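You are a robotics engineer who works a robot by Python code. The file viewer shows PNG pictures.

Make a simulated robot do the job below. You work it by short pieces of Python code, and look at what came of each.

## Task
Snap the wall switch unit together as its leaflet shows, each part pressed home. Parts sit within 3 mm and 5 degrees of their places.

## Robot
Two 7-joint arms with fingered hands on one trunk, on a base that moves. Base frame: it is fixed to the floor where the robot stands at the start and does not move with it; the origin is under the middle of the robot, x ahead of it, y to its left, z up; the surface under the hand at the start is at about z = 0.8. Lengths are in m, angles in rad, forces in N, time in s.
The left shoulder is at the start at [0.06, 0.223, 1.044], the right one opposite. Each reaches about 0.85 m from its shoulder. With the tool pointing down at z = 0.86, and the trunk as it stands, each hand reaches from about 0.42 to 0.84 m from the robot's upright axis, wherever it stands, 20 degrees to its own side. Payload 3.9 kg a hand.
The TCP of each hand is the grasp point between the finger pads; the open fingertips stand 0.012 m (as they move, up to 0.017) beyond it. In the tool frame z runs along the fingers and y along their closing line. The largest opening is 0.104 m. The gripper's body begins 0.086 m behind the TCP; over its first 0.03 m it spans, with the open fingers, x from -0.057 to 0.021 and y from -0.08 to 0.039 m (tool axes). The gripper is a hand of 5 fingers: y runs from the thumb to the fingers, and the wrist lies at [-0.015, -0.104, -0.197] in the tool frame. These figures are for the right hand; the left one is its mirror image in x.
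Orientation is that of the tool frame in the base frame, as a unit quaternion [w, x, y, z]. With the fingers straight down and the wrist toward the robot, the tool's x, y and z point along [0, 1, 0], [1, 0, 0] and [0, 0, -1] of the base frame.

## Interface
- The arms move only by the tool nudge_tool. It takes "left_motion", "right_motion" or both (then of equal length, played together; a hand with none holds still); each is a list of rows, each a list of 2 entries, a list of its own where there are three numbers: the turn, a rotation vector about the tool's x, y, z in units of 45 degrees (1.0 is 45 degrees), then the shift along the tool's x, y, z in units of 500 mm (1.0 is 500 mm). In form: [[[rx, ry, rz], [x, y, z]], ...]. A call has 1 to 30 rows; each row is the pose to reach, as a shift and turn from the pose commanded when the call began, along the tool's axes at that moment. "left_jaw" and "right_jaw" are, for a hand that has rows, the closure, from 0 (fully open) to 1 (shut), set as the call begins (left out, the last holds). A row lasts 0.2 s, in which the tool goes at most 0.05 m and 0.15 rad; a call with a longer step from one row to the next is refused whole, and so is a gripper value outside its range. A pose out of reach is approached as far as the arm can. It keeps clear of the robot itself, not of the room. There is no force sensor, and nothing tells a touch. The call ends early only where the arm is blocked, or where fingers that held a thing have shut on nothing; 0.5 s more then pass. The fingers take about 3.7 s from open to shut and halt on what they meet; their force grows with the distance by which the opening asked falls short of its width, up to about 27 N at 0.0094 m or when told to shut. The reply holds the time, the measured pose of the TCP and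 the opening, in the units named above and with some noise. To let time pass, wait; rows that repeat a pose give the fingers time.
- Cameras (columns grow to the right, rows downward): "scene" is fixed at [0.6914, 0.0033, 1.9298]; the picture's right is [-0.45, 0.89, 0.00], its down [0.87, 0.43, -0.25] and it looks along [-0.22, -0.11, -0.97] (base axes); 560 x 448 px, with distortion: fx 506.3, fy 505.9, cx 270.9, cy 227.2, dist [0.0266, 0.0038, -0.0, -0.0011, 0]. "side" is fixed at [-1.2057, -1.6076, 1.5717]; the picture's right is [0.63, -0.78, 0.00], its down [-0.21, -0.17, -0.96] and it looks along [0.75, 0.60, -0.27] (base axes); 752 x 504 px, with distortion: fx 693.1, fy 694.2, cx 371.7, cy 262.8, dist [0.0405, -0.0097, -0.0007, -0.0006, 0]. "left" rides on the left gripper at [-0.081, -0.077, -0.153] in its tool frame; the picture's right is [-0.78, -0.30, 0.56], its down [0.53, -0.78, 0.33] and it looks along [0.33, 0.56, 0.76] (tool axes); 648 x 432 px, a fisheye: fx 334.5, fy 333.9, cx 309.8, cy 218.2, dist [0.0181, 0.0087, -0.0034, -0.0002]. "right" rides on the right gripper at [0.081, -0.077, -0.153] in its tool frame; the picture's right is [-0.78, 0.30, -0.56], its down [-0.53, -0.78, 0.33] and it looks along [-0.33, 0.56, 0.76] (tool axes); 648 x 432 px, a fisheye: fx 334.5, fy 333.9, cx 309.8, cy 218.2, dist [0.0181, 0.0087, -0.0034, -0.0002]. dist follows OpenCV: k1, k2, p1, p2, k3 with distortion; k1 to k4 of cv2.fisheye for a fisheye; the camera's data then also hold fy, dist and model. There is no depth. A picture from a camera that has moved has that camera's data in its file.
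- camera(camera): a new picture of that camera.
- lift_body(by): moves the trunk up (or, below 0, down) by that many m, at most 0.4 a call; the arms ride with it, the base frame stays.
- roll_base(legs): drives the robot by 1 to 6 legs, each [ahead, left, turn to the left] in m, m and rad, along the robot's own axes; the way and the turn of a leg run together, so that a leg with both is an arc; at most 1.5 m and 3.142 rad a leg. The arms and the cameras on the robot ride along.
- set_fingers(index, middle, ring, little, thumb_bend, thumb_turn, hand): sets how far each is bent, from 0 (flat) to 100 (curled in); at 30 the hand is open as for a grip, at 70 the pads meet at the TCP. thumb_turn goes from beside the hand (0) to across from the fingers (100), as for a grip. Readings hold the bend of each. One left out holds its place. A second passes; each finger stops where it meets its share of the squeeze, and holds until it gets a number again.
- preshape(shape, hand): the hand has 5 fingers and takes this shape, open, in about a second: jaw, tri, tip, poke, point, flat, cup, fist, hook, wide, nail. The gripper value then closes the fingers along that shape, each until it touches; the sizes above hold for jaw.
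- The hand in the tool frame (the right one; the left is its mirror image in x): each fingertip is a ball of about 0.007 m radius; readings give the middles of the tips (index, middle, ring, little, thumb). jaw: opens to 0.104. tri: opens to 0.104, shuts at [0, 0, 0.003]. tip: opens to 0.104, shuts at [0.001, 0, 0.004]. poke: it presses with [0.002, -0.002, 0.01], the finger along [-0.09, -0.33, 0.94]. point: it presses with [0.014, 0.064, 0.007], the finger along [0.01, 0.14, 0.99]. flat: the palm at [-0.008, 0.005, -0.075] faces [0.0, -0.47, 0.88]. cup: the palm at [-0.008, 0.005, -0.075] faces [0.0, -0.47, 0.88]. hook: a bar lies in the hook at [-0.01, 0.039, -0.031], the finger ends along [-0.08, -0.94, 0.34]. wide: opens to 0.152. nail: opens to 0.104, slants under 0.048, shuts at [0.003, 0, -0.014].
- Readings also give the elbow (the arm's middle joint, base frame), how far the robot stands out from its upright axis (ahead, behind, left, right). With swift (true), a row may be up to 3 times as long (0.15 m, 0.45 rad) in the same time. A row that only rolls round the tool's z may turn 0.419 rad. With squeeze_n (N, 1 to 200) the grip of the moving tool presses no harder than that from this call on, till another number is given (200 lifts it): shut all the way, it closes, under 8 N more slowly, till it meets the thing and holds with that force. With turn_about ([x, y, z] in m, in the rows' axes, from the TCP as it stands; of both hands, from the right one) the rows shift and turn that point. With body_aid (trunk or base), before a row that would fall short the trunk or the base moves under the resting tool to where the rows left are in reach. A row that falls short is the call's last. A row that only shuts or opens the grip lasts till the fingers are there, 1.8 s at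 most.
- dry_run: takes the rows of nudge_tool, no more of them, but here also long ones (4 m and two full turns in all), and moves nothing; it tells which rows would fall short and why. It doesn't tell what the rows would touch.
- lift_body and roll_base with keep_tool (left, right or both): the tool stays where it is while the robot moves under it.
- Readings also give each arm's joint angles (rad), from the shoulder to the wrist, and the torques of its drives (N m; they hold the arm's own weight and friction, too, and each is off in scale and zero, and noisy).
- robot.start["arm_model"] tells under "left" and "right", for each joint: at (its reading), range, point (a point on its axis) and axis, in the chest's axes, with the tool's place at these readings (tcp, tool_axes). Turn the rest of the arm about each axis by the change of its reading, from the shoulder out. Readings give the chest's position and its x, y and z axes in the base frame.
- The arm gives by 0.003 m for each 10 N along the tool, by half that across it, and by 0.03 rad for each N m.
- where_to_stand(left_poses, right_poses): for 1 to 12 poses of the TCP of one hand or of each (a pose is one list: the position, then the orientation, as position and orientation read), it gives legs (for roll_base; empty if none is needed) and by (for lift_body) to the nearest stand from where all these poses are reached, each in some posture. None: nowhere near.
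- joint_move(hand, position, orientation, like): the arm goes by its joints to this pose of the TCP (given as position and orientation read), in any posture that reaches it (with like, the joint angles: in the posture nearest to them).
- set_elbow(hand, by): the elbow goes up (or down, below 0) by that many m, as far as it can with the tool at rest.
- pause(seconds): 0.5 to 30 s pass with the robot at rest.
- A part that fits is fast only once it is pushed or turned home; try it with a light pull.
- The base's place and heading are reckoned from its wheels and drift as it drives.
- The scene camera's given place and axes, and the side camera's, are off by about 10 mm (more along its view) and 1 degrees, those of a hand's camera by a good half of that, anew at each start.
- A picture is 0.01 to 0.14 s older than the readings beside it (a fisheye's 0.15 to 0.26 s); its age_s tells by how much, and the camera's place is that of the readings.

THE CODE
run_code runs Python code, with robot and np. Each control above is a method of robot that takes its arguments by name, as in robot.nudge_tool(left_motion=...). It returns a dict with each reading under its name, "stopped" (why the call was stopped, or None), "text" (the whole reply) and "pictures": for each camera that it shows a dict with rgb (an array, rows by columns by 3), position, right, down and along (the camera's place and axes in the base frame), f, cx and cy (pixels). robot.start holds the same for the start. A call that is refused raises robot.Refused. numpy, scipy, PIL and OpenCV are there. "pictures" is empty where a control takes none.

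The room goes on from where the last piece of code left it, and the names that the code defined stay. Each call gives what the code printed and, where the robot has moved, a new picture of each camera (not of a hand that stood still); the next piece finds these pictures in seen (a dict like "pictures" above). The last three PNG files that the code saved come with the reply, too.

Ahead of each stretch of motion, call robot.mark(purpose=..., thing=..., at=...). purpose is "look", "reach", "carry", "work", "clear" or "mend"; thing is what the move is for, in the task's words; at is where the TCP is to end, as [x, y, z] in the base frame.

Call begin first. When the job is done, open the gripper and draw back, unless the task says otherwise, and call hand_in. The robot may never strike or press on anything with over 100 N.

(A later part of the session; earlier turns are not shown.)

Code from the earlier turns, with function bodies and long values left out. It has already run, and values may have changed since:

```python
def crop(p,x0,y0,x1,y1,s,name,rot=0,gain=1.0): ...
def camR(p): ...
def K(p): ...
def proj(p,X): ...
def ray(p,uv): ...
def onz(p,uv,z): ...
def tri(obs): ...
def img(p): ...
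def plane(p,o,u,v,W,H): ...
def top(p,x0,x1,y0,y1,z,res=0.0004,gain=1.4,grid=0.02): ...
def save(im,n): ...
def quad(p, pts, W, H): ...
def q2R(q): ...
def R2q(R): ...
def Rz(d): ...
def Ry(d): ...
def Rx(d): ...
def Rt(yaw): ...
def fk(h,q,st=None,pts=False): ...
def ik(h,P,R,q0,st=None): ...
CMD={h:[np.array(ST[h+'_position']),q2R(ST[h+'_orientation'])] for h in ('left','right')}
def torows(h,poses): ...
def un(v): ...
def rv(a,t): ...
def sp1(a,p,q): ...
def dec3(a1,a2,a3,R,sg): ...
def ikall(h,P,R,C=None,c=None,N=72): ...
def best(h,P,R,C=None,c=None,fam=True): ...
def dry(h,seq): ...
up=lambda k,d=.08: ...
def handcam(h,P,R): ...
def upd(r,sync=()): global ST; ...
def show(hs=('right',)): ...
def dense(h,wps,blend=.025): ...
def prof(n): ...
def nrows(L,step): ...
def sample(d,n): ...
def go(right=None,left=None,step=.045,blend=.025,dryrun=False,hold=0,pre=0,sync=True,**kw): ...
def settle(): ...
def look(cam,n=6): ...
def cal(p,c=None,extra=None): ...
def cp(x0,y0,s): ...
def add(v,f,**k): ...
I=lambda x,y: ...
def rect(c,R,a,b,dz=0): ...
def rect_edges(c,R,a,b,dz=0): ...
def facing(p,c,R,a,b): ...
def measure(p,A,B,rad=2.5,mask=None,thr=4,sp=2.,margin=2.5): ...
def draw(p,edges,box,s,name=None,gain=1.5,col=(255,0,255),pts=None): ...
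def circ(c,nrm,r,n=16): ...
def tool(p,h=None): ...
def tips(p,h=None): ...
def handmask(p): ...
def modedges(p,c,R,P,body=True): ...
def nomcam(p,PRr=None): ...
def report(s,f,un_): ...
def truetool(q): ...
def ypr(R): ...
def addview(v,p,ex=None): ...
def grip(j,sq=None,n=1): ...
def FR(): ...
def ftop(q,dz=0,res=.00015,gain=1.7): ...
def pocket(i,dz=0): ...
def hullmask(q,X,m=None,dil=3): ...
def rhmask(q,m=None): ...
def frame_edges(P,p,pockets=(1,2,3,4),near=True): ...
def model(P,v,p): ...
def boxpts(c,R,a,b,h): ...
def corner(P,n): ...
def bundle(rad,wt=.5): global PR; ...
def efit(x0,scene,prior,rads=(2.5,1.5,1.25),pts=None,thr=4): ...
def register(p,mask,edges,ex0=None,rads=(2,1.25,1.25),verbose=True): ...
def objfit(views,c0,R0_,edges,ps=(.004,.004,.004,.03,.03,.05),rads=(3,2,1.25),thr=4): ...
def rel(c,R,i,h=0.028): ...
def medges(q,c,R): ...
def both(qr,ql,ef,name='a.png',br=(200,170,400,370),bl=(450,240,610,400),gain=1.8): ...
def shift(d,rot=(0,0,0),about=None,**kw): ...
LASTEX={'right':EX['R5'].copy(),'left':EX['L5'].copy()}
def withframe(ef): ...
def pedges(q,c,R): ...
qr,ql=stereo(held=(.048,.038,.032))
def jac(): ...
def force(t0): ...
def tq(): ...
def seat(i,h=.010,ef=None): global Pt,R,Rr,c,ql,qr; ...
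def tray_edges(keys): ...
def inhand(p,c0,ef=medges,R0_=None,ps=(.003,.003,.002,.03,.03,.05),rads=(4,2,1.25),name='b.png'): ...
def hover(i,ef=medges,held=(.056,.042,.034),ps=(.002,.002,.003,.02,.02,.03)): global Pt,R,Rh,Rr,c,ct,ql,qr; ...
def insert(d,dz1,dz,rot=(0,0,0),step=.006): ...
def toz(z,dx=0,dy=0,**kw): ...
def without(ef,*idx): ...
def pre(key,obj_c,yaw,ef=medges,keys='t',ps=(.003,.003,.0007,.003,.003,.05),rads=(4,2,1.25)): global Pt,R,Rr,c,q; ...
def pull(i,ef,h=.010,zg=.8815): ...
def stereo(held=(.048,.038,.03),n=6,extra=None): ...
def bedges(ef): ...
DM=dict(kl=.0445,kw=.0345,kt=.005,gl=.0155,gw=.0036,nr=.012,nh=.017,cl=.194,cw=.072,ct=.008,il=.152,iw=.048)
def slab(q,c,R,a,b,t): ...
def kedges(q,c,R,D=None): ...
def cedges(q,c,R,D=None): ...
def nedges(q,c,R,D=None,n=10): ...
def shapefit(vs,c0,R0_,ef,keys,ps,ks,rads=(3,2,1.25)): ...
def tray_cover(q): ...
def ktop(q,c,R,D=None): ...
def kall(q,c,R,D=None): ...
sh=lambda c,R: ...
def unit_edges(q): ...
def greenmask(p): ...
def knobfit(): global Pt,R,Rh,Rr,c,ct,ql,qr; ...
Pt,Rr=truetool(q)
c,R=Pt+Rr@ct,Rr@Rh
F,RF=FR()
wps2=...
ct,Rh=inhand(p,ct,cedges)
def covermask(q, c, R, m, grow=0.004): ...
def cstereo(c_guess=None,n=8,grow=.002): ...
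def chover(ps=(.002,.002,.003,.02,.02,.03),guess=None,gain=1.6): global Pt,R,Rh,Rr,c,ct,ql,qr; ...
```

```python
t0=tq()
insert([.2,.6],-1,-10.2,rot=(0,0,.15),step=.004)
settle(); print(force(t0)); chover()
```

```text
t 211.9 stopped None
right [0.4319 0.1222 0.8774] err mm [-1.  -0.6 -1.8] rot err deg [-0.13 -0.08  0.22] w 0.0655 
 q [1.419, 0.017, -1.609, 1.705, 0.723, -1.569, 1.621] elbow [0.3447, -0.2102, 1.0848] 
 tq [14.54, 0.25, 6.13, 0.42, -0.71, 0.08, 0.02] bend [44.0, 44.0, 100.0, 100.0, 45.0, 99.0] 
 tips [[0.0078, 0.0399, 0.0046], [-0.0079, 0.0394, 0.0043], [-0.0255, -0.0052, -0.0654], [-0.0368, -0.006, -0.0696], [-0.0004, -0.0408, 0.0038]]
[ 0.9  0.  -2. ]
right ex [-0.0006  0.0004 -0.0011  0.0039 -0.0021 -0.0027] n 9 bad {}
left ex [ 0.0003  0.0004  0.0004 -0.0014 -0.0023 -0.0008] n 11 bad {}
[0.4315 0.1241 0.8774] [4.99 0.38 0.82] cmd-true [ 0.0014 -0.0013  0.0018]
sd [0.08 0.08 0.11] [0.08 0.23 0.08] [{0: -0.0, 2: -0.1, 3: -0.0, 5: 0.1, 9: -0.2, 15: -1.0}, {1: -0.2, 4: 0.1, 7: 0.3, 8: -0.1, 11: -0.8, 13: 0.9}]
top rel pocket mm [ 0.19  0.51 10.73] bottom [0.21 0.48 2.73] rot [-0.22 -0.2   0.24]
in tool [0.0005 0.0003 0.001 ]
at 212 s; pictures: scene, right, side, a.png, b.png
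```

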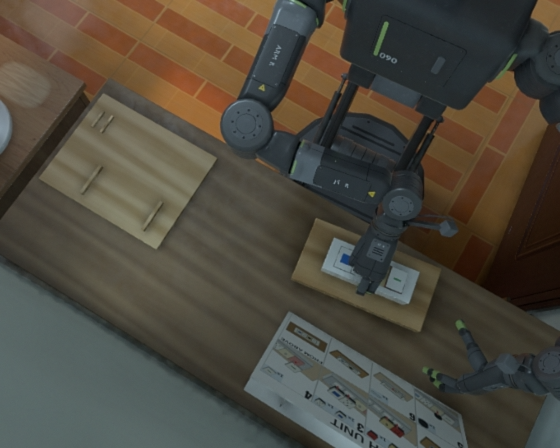

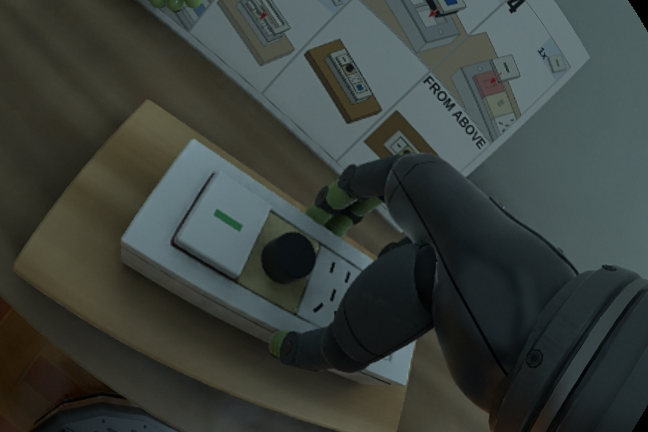

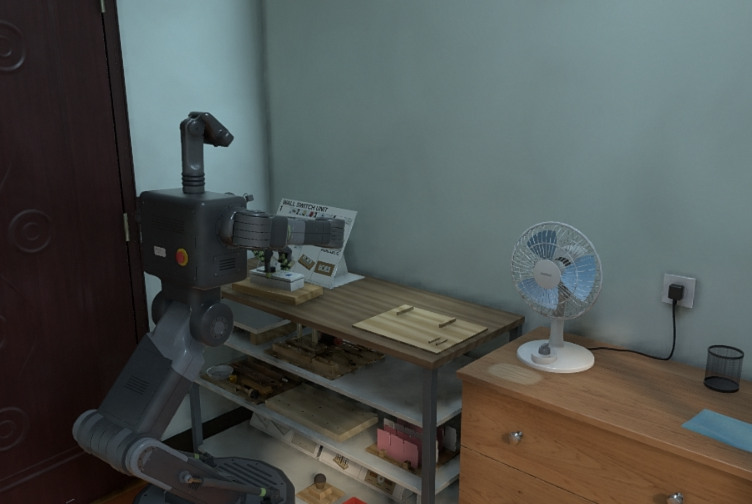

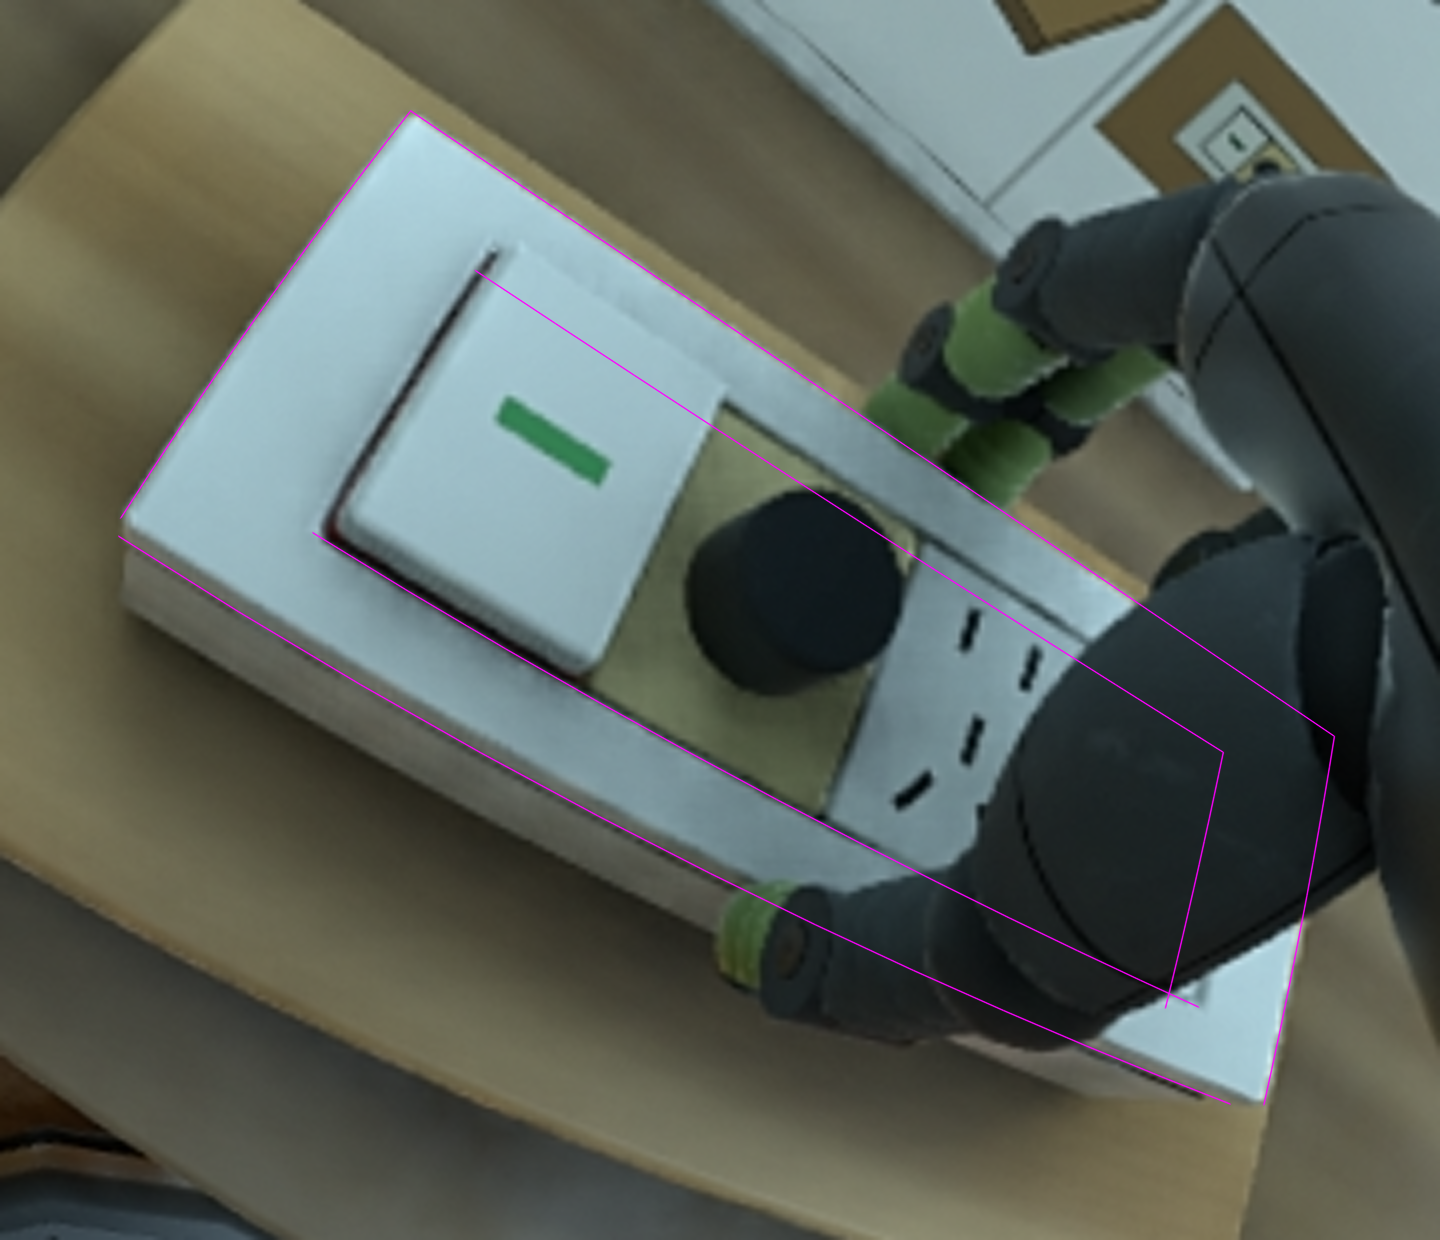

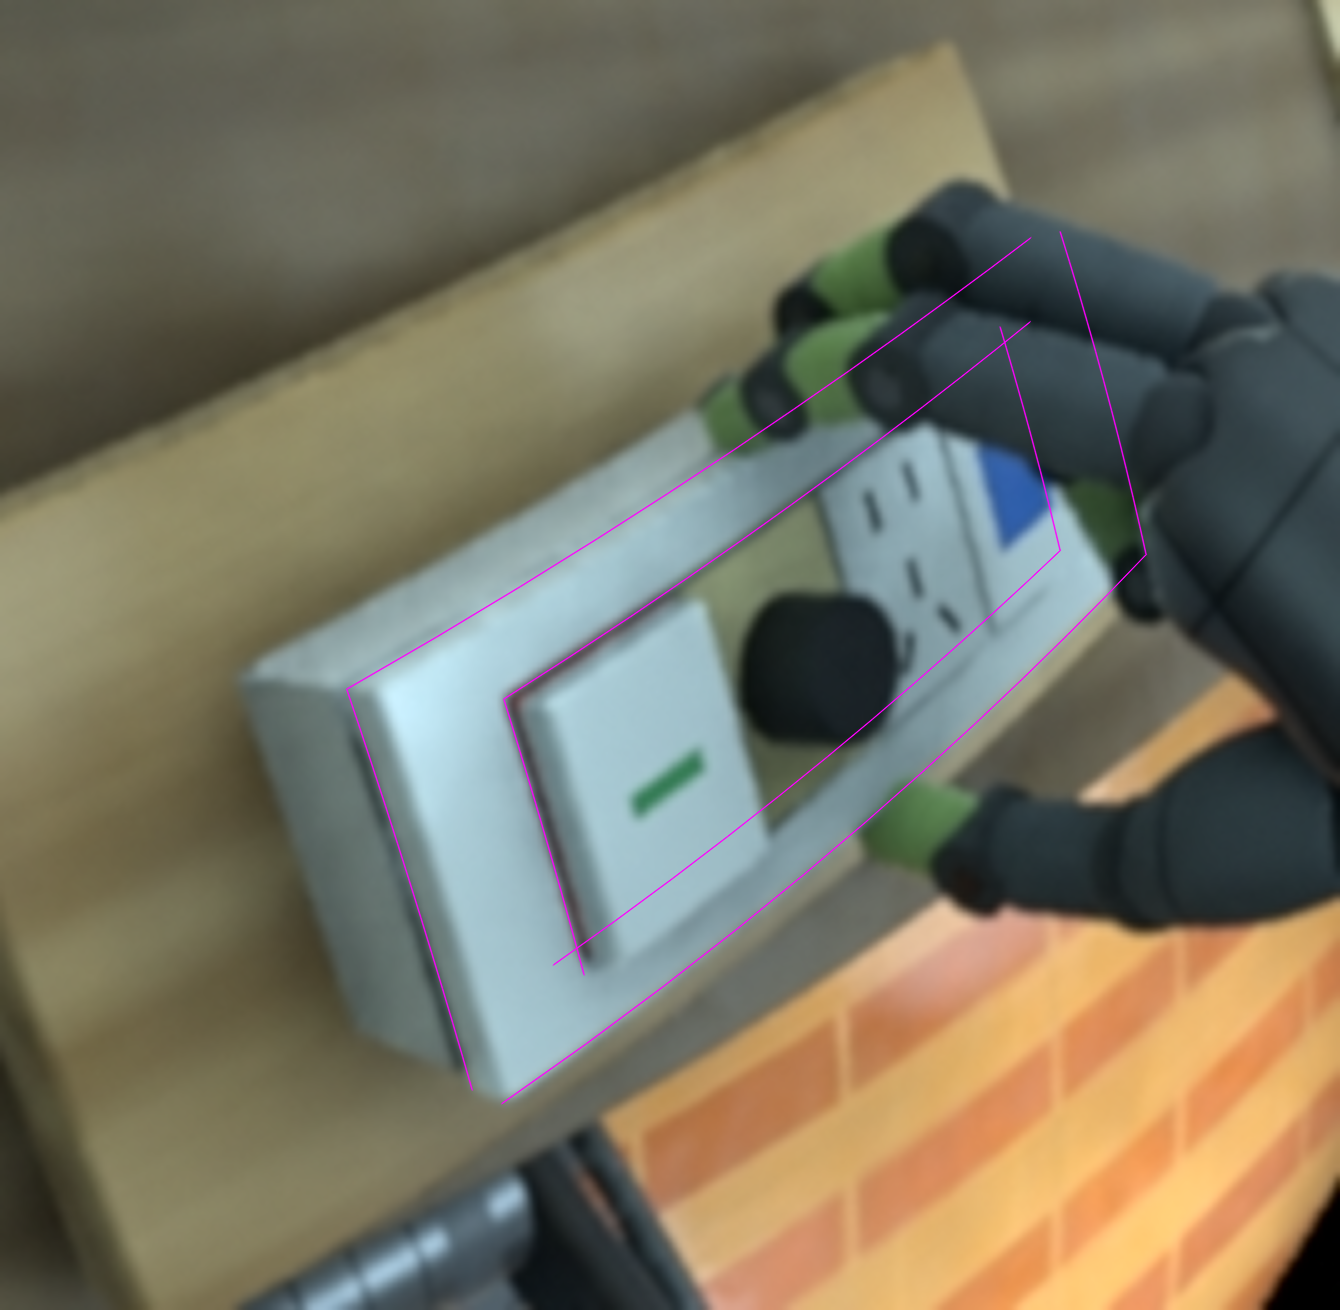

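```python
def cedges2(q,c,R):
    E=rect_edges(c,R,DM['cw'],DM['cl'],-.0003)
    fc=facing(q,c,R,DM['cw'],DM['cl'])
    return E,[True]*4
def cmeas(show_=True,gain=1.6):
    global qr,ql,Pt,Rr,c,R
    qr,ql=cstereo((pocket(2.5,.009),FR()[1]),n=10); Pt,Rr=truetool(qr); print(Pt,ypr(Rr),'cmd-true',CMD['right'][0]-Pt)
    def ef(q,c,R):
        E,U=cedges(q,c,R); U=[u and i<4 for i,u in enumerate(U)]
        return E,U
    c,R=objfit([(qr,handmask(qr)),(ql,rhmask(ql)|handmask(ql))],pocket(2.5,.009),FR()[1],ef,ps=(.001,.001,.003,.02,.02,.02),rads=(3,2,1.25)); rel(c,R,2.5,.008);print('in tool',Rr.T@(c-Pt))
    if show_:
        draw(qr,[],(90,110,450,420),4,'a.png',gain); draw(ql,[],(400,200,648,420),6,'b.png',gain)
    return qr,ql
M0=cmeas(False)
robot.mark(purpose='work',thing='cover frame',at=[float(v) for v in F+[0,0,.009]])
t0=tq()
shift([-.1,-.3,-5],step=.0025,right_jaw=1,squeeze_n=22)
settle(); print(force(t0)); M1=cmeas()
```

```text
right ex [-0.0006  0.0004 -0.0012  0.0037 -0.002  -0.0026] n 9 bad {}
left ex [ 0.0003  0.0004  0.0004 -0.0014 -0.0022 -0.0008] n 11 bad {}
[0.4314 0.1241 0.8775] [4.98 0.38 0.82] cmd-true [ 0.0014 -0.0013  0.0017]
sd [0.36 0.11 0.15] [0.12 0.72 0.13] [{0: -0.0, 2: -0.0, 3: 0.0}, {1: 0.0}]
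top rel pocket mm [ 0.23  0.48 10.82] bottom [0.22 0.46 2.82] rot [-0.11  0.11  0.28]
in tool [0.0005 0.0004 0.001 ]
t 213.3 stopped None
right [0.4308 0.1224 0.875 ] err mm [-2.  -0.1  0.8] rot err deg [-0.05 -0.15  0.21] w 0.0642 
 q [1.415, 0.019, -1.613, 1.705, 0.716, -1.566, 1.623] elbow [0.3459, -0.2107, 1.0846] 
 tq [11.98, 0.19, 4.18, 0.66, -0.03, -0.02, -0.04] bend [45.0, 45.0, 100.0, 100.0, 47.0, 99.0] 
 tips [[0.0097, 0.0393, 0.0048], [-0.0079, 0.0394, 0.0043], [-0.0255, -0.0052, -0.0654], [-0.0368, -0.006, -0.0696], [0.001, -0.0408, 0.0026]]
[-0.3  0.2 -5. ]
right ex [ 0.      0.0003 -0.0014  0.0034 -0.0011 -0.003 ] n 9 bad {}
left ex [ 0.0003  0.0003  0.0003 -0.0018 -0.0027 -0.0009] n 11 bad {}
[0.4312 0.124  0.8758] [5.05 0.34 0.98] cmd-true [ 0.0015 -0.0016 -0.0016]
sd [0.34 0.1  0.15] [0.11 0.67 0.13] [{0: -0.0, 2: 0.0, 3: -0.0}, {1: -0.0}]
top rel pocket mm [0.03 0.45 9.6 ] bottom [0.01 0.46 1.6 ] rot [0.03 0.16 0.33]
in tool [0.0005 0.0004 0.0005]
at 214 s; pictures: scene, side, a.png, b.png
```

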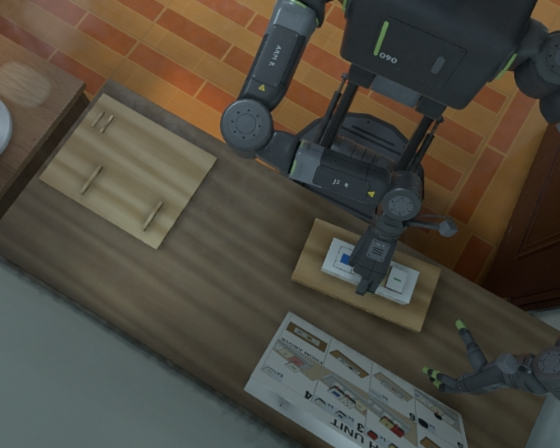

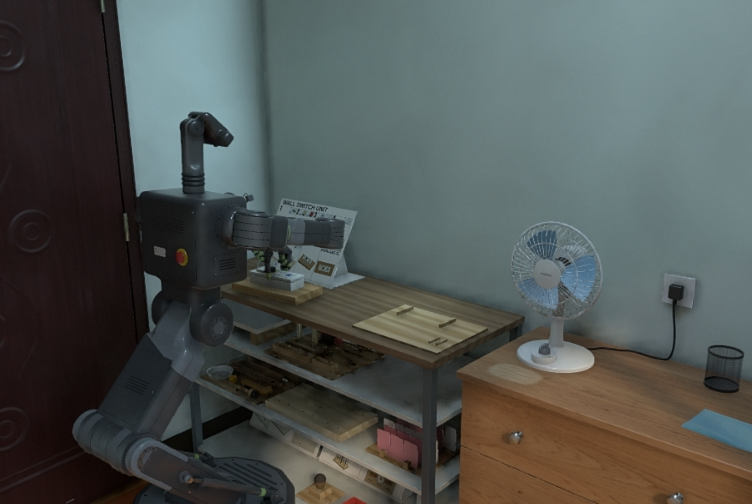

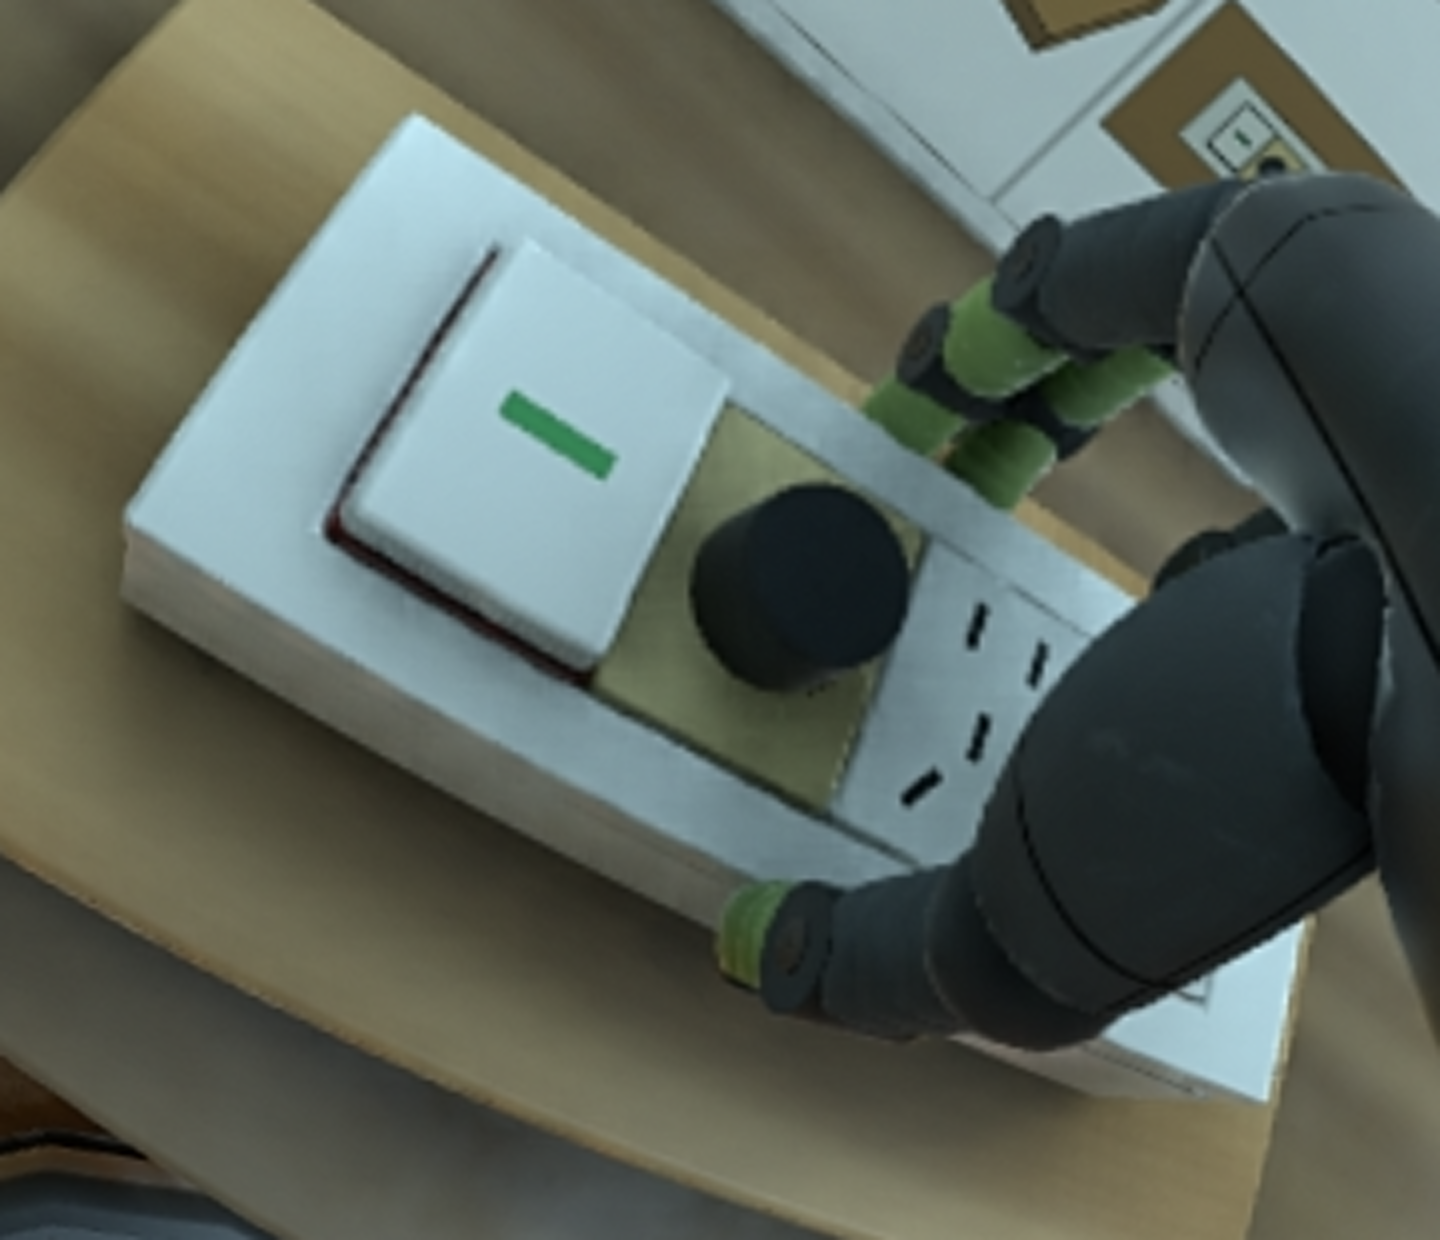

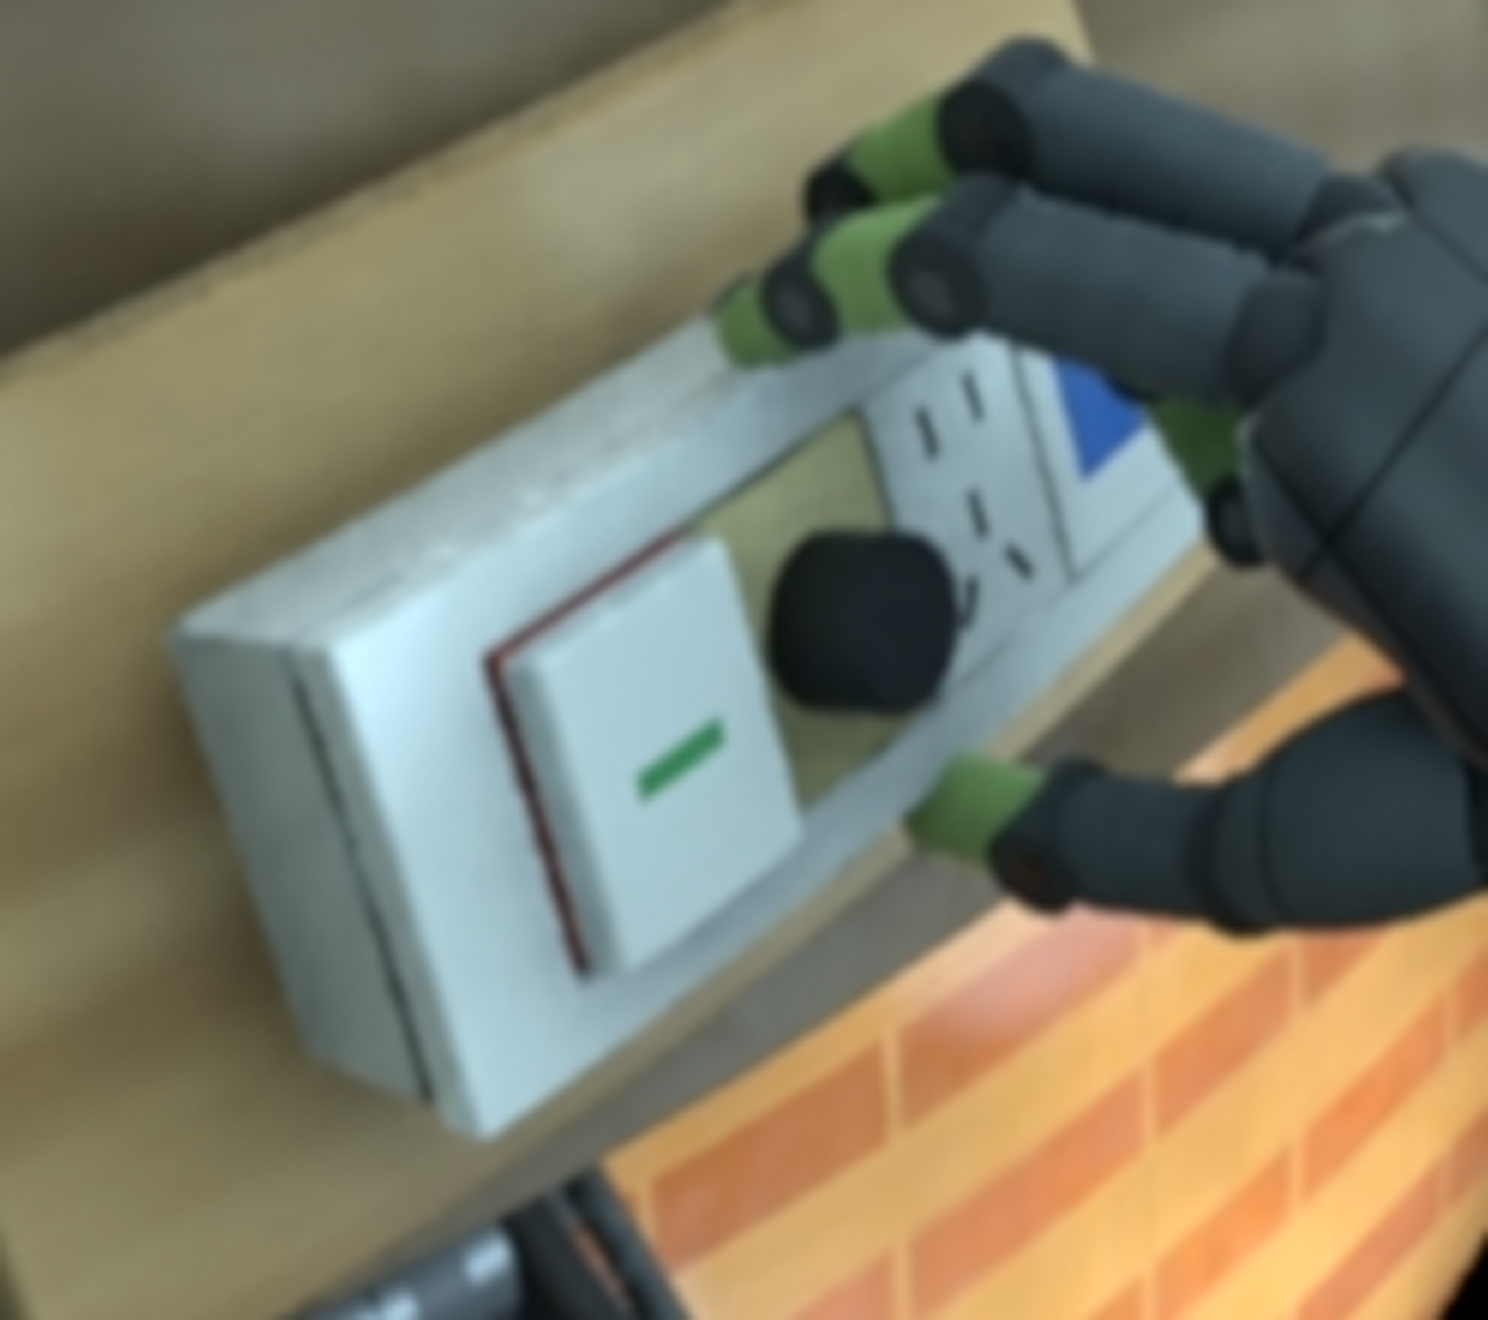

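```python
shift([0,0,-9],step=.003)
settle(); print(force(t0)); M2=cmeas()
```

```text
t 215.3 stopped None
right [0.4333 0.1224 0.8742] err mm [ 0.5 -0.1  9. ] rot err deg [ 0.29 -0.47  0.21] w 0.0638 
 q [1.408, 0.019, -1.613, 1.7, 0.705, -1.559, 1.621] elbow [0.3447, -0.2083, 1.0775] 
 tq [6.08, -0.13, -0.28, -0.76, 0.99, 0.13, -0.11] bend [45.0, 45.0, 100.0, 100.0, 47.0, 99.0] 
 tips [[0.0097, 0.0393, 0.0048], [-0.0087, 0.0389, 0.0038], [-0.0255, -0.0052, -0.0654], [-0.0368, -0.006, -0.0696], [0.0008, -0.0408, 0.0027]]
[  1.2   1.9 -18.9]
right ex [-0.0007  0.0004 -0.0003  0.0045 -0.0021 -0.0028] n 9 bad {}
left ex [-0.0004  0.0003  0.0003 -0.0025 -0.0029 -0.0014] n 11 bad {}
[0.4314 0.1242 0.8743] [5.01 0.06 1.26] cmd-true [ 0.0013 -0.0017 -0.0091]
sd [0.35 0.1  0.15] [0.11 0.69 0.14] [{0: -0.0, 2: 0.0, 3: -0.0}, {1: 0.0}]
top rel pocket mm [0.03 0.39 9.61] bottom [0.01 0.39 1.61] rot [0.02 0.14 0.33]
in tool [ 0.0003  0.0002 -0.001 ]
at 216 s; pictures: scene, side, a.png, b.png
```

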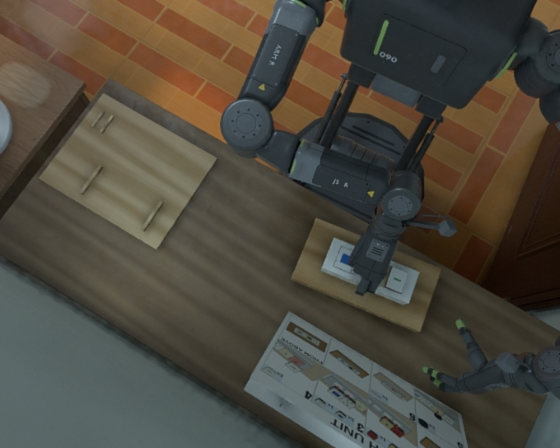

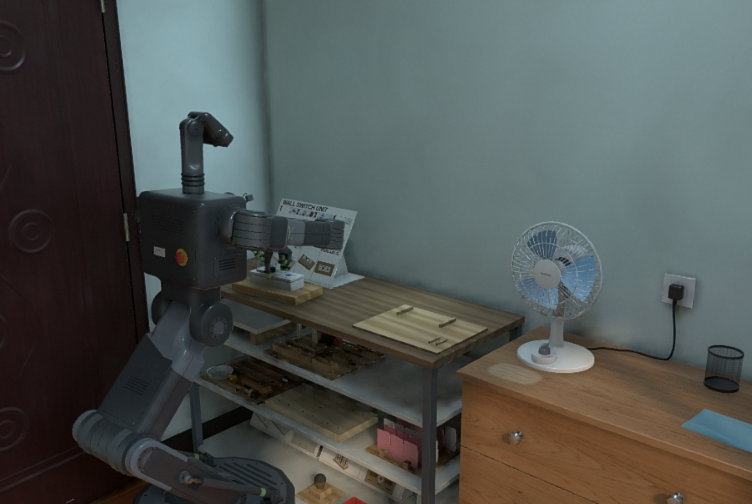

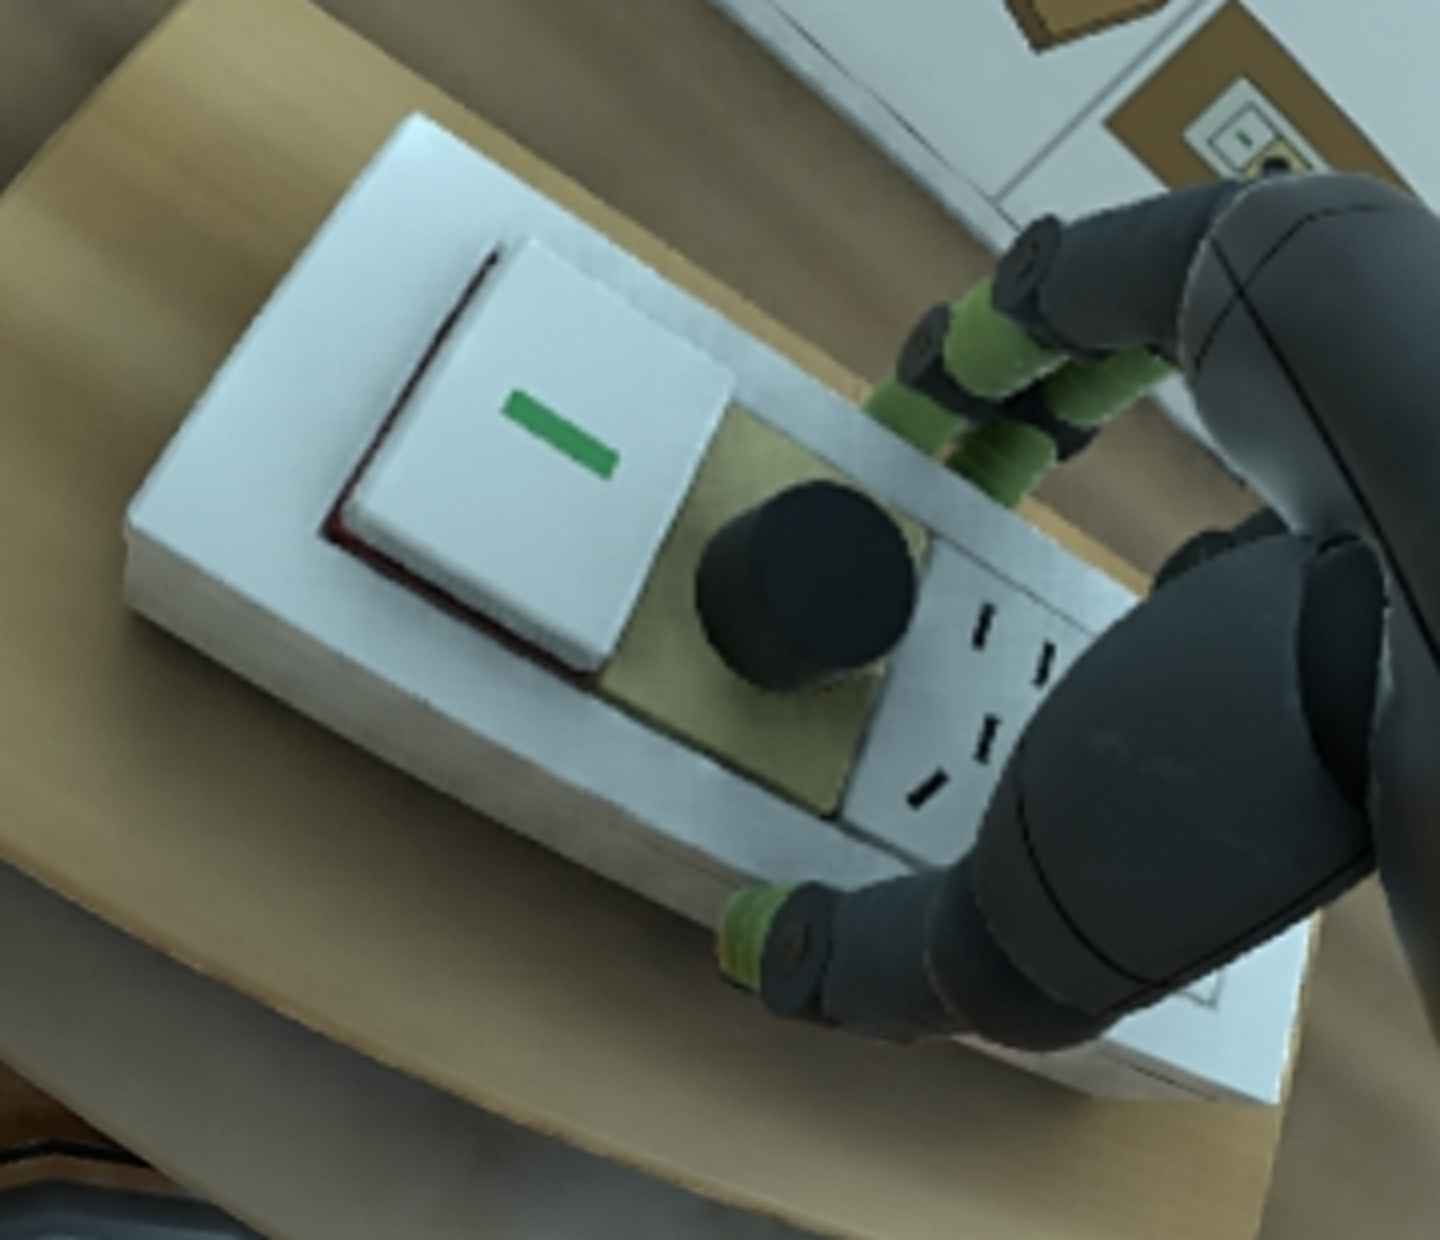

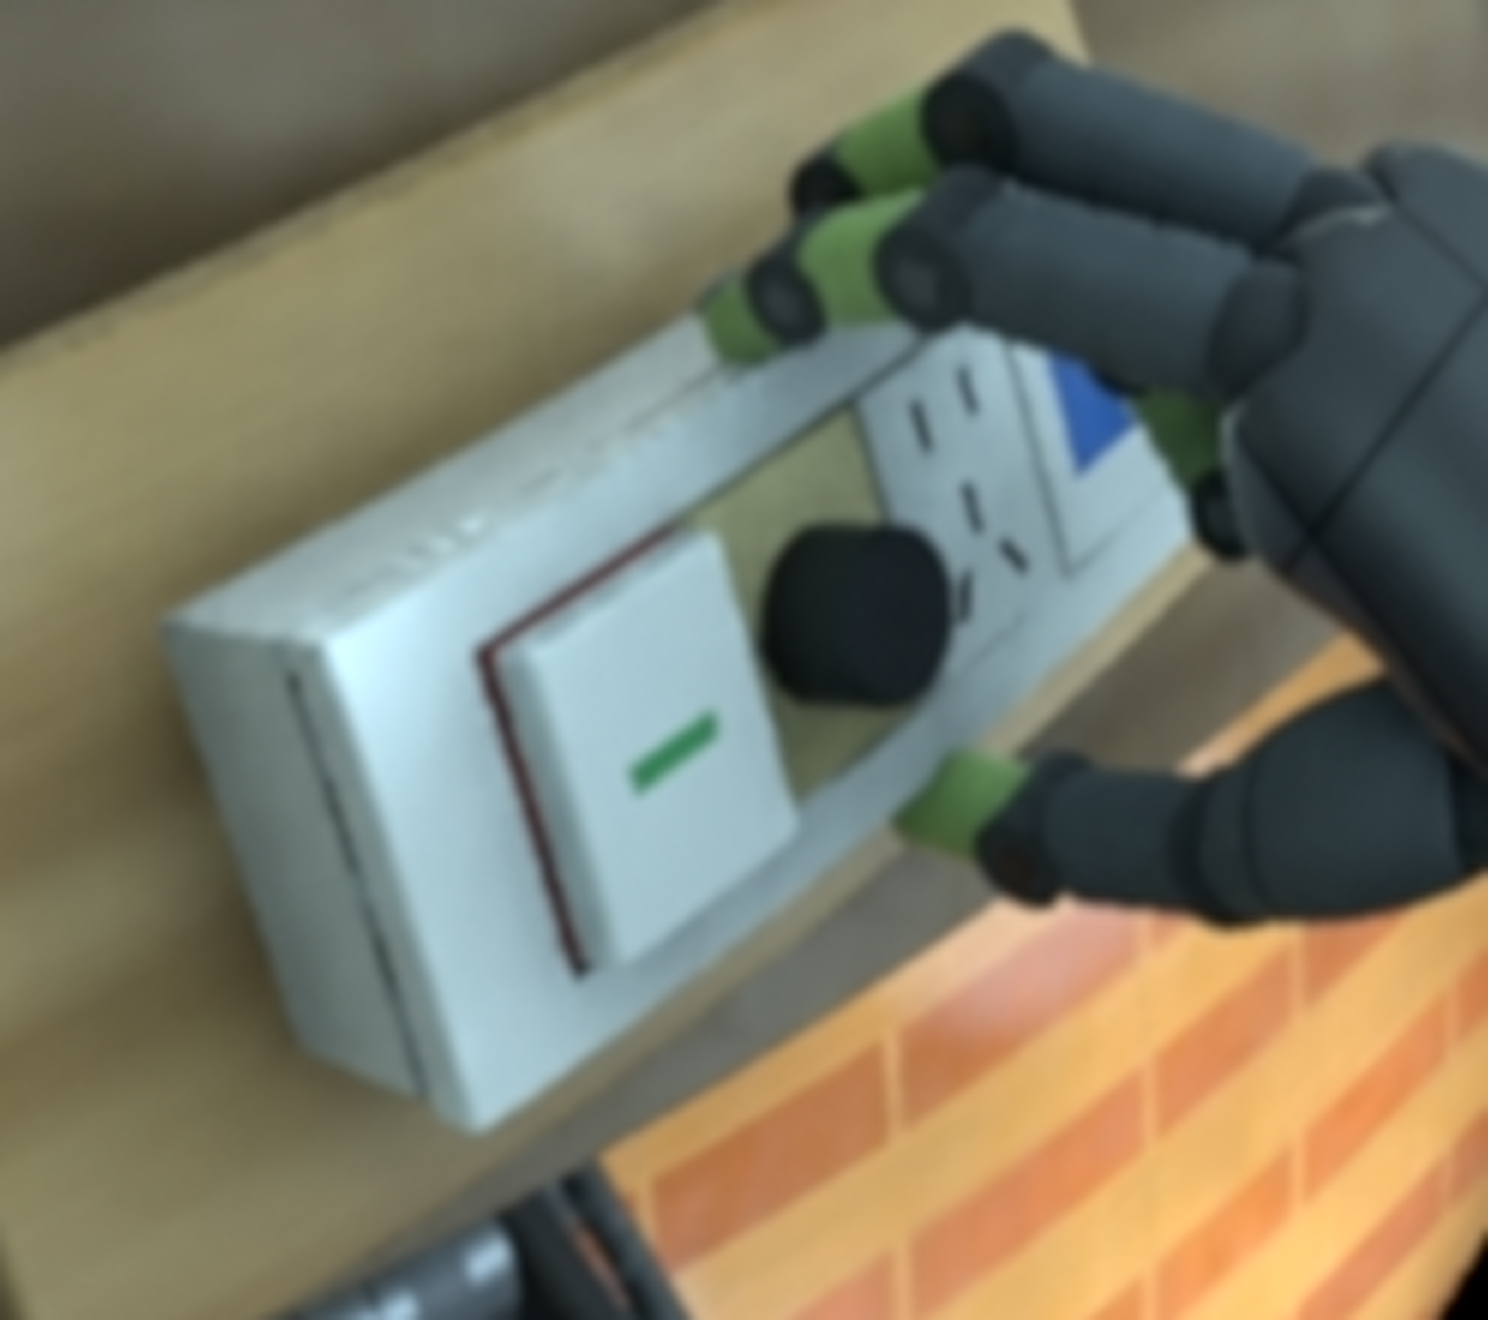

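```python
shift([0,0,-7],step=.003)
settle(); print(force(t0)); M3=cmeas()
```

```text
t 216.9 stopped None
right [0.4323 0.1237 0.8709] err mm [-0.5  1.2 12.7] rot err deg [ 0.39 -1.03  0.13] w 0.0636 
 q [1.417, 0.016, -1.632, 1.698, 0.703, -1.546, 1.639] elbow [0.3483, -0.2084, 1.0818] 
 tq [2.7, 0.06, -2.9, -1.23, 1.66, 0.29, -0.09] bend [45.0, 46.0, 100.0, 100.0, 46.0, 99.0] 
 tips [[0.0086, 0.0388, 0.0035], [-0.0089, 0.0388, 0.0034], [-0.0255, -0.0052, -0.0654], [-0.0368, -0.006, -0.0696], [-0.0003, -0.0423, 0.0026]]
[  1.5   2.7 -25.3]
right ex [ 0.     -0.0002 -0.0001  0.0034 -0.0013 -0.0011] n 5 bad {}
left ex [ 0.0003  0.0005  0.0003 -0.0023  0.0005 -0.0003] n 10 bad {}
[0.4323 0.1231 0.87  ] [ 4.81 -0.51  1.34] cmd-true [ 0.0004 -0.0006 -0.0118]
sd [0.34 0.1  0.14] [0.11 0.64 0.14] [{0: 0.1, 2: 0.0, 3: 0.0}, {1: -0.0}]
top rel pocket mm [-0.22 -1.32  9.12] bottom [-0.22 -1.28  1.12] rot [0.29 0.03 0.31]
in tool [-0.0001 -0.0009 -0.0048]
at 217 s; pictures: scene, right, side, a.png, b.png
```

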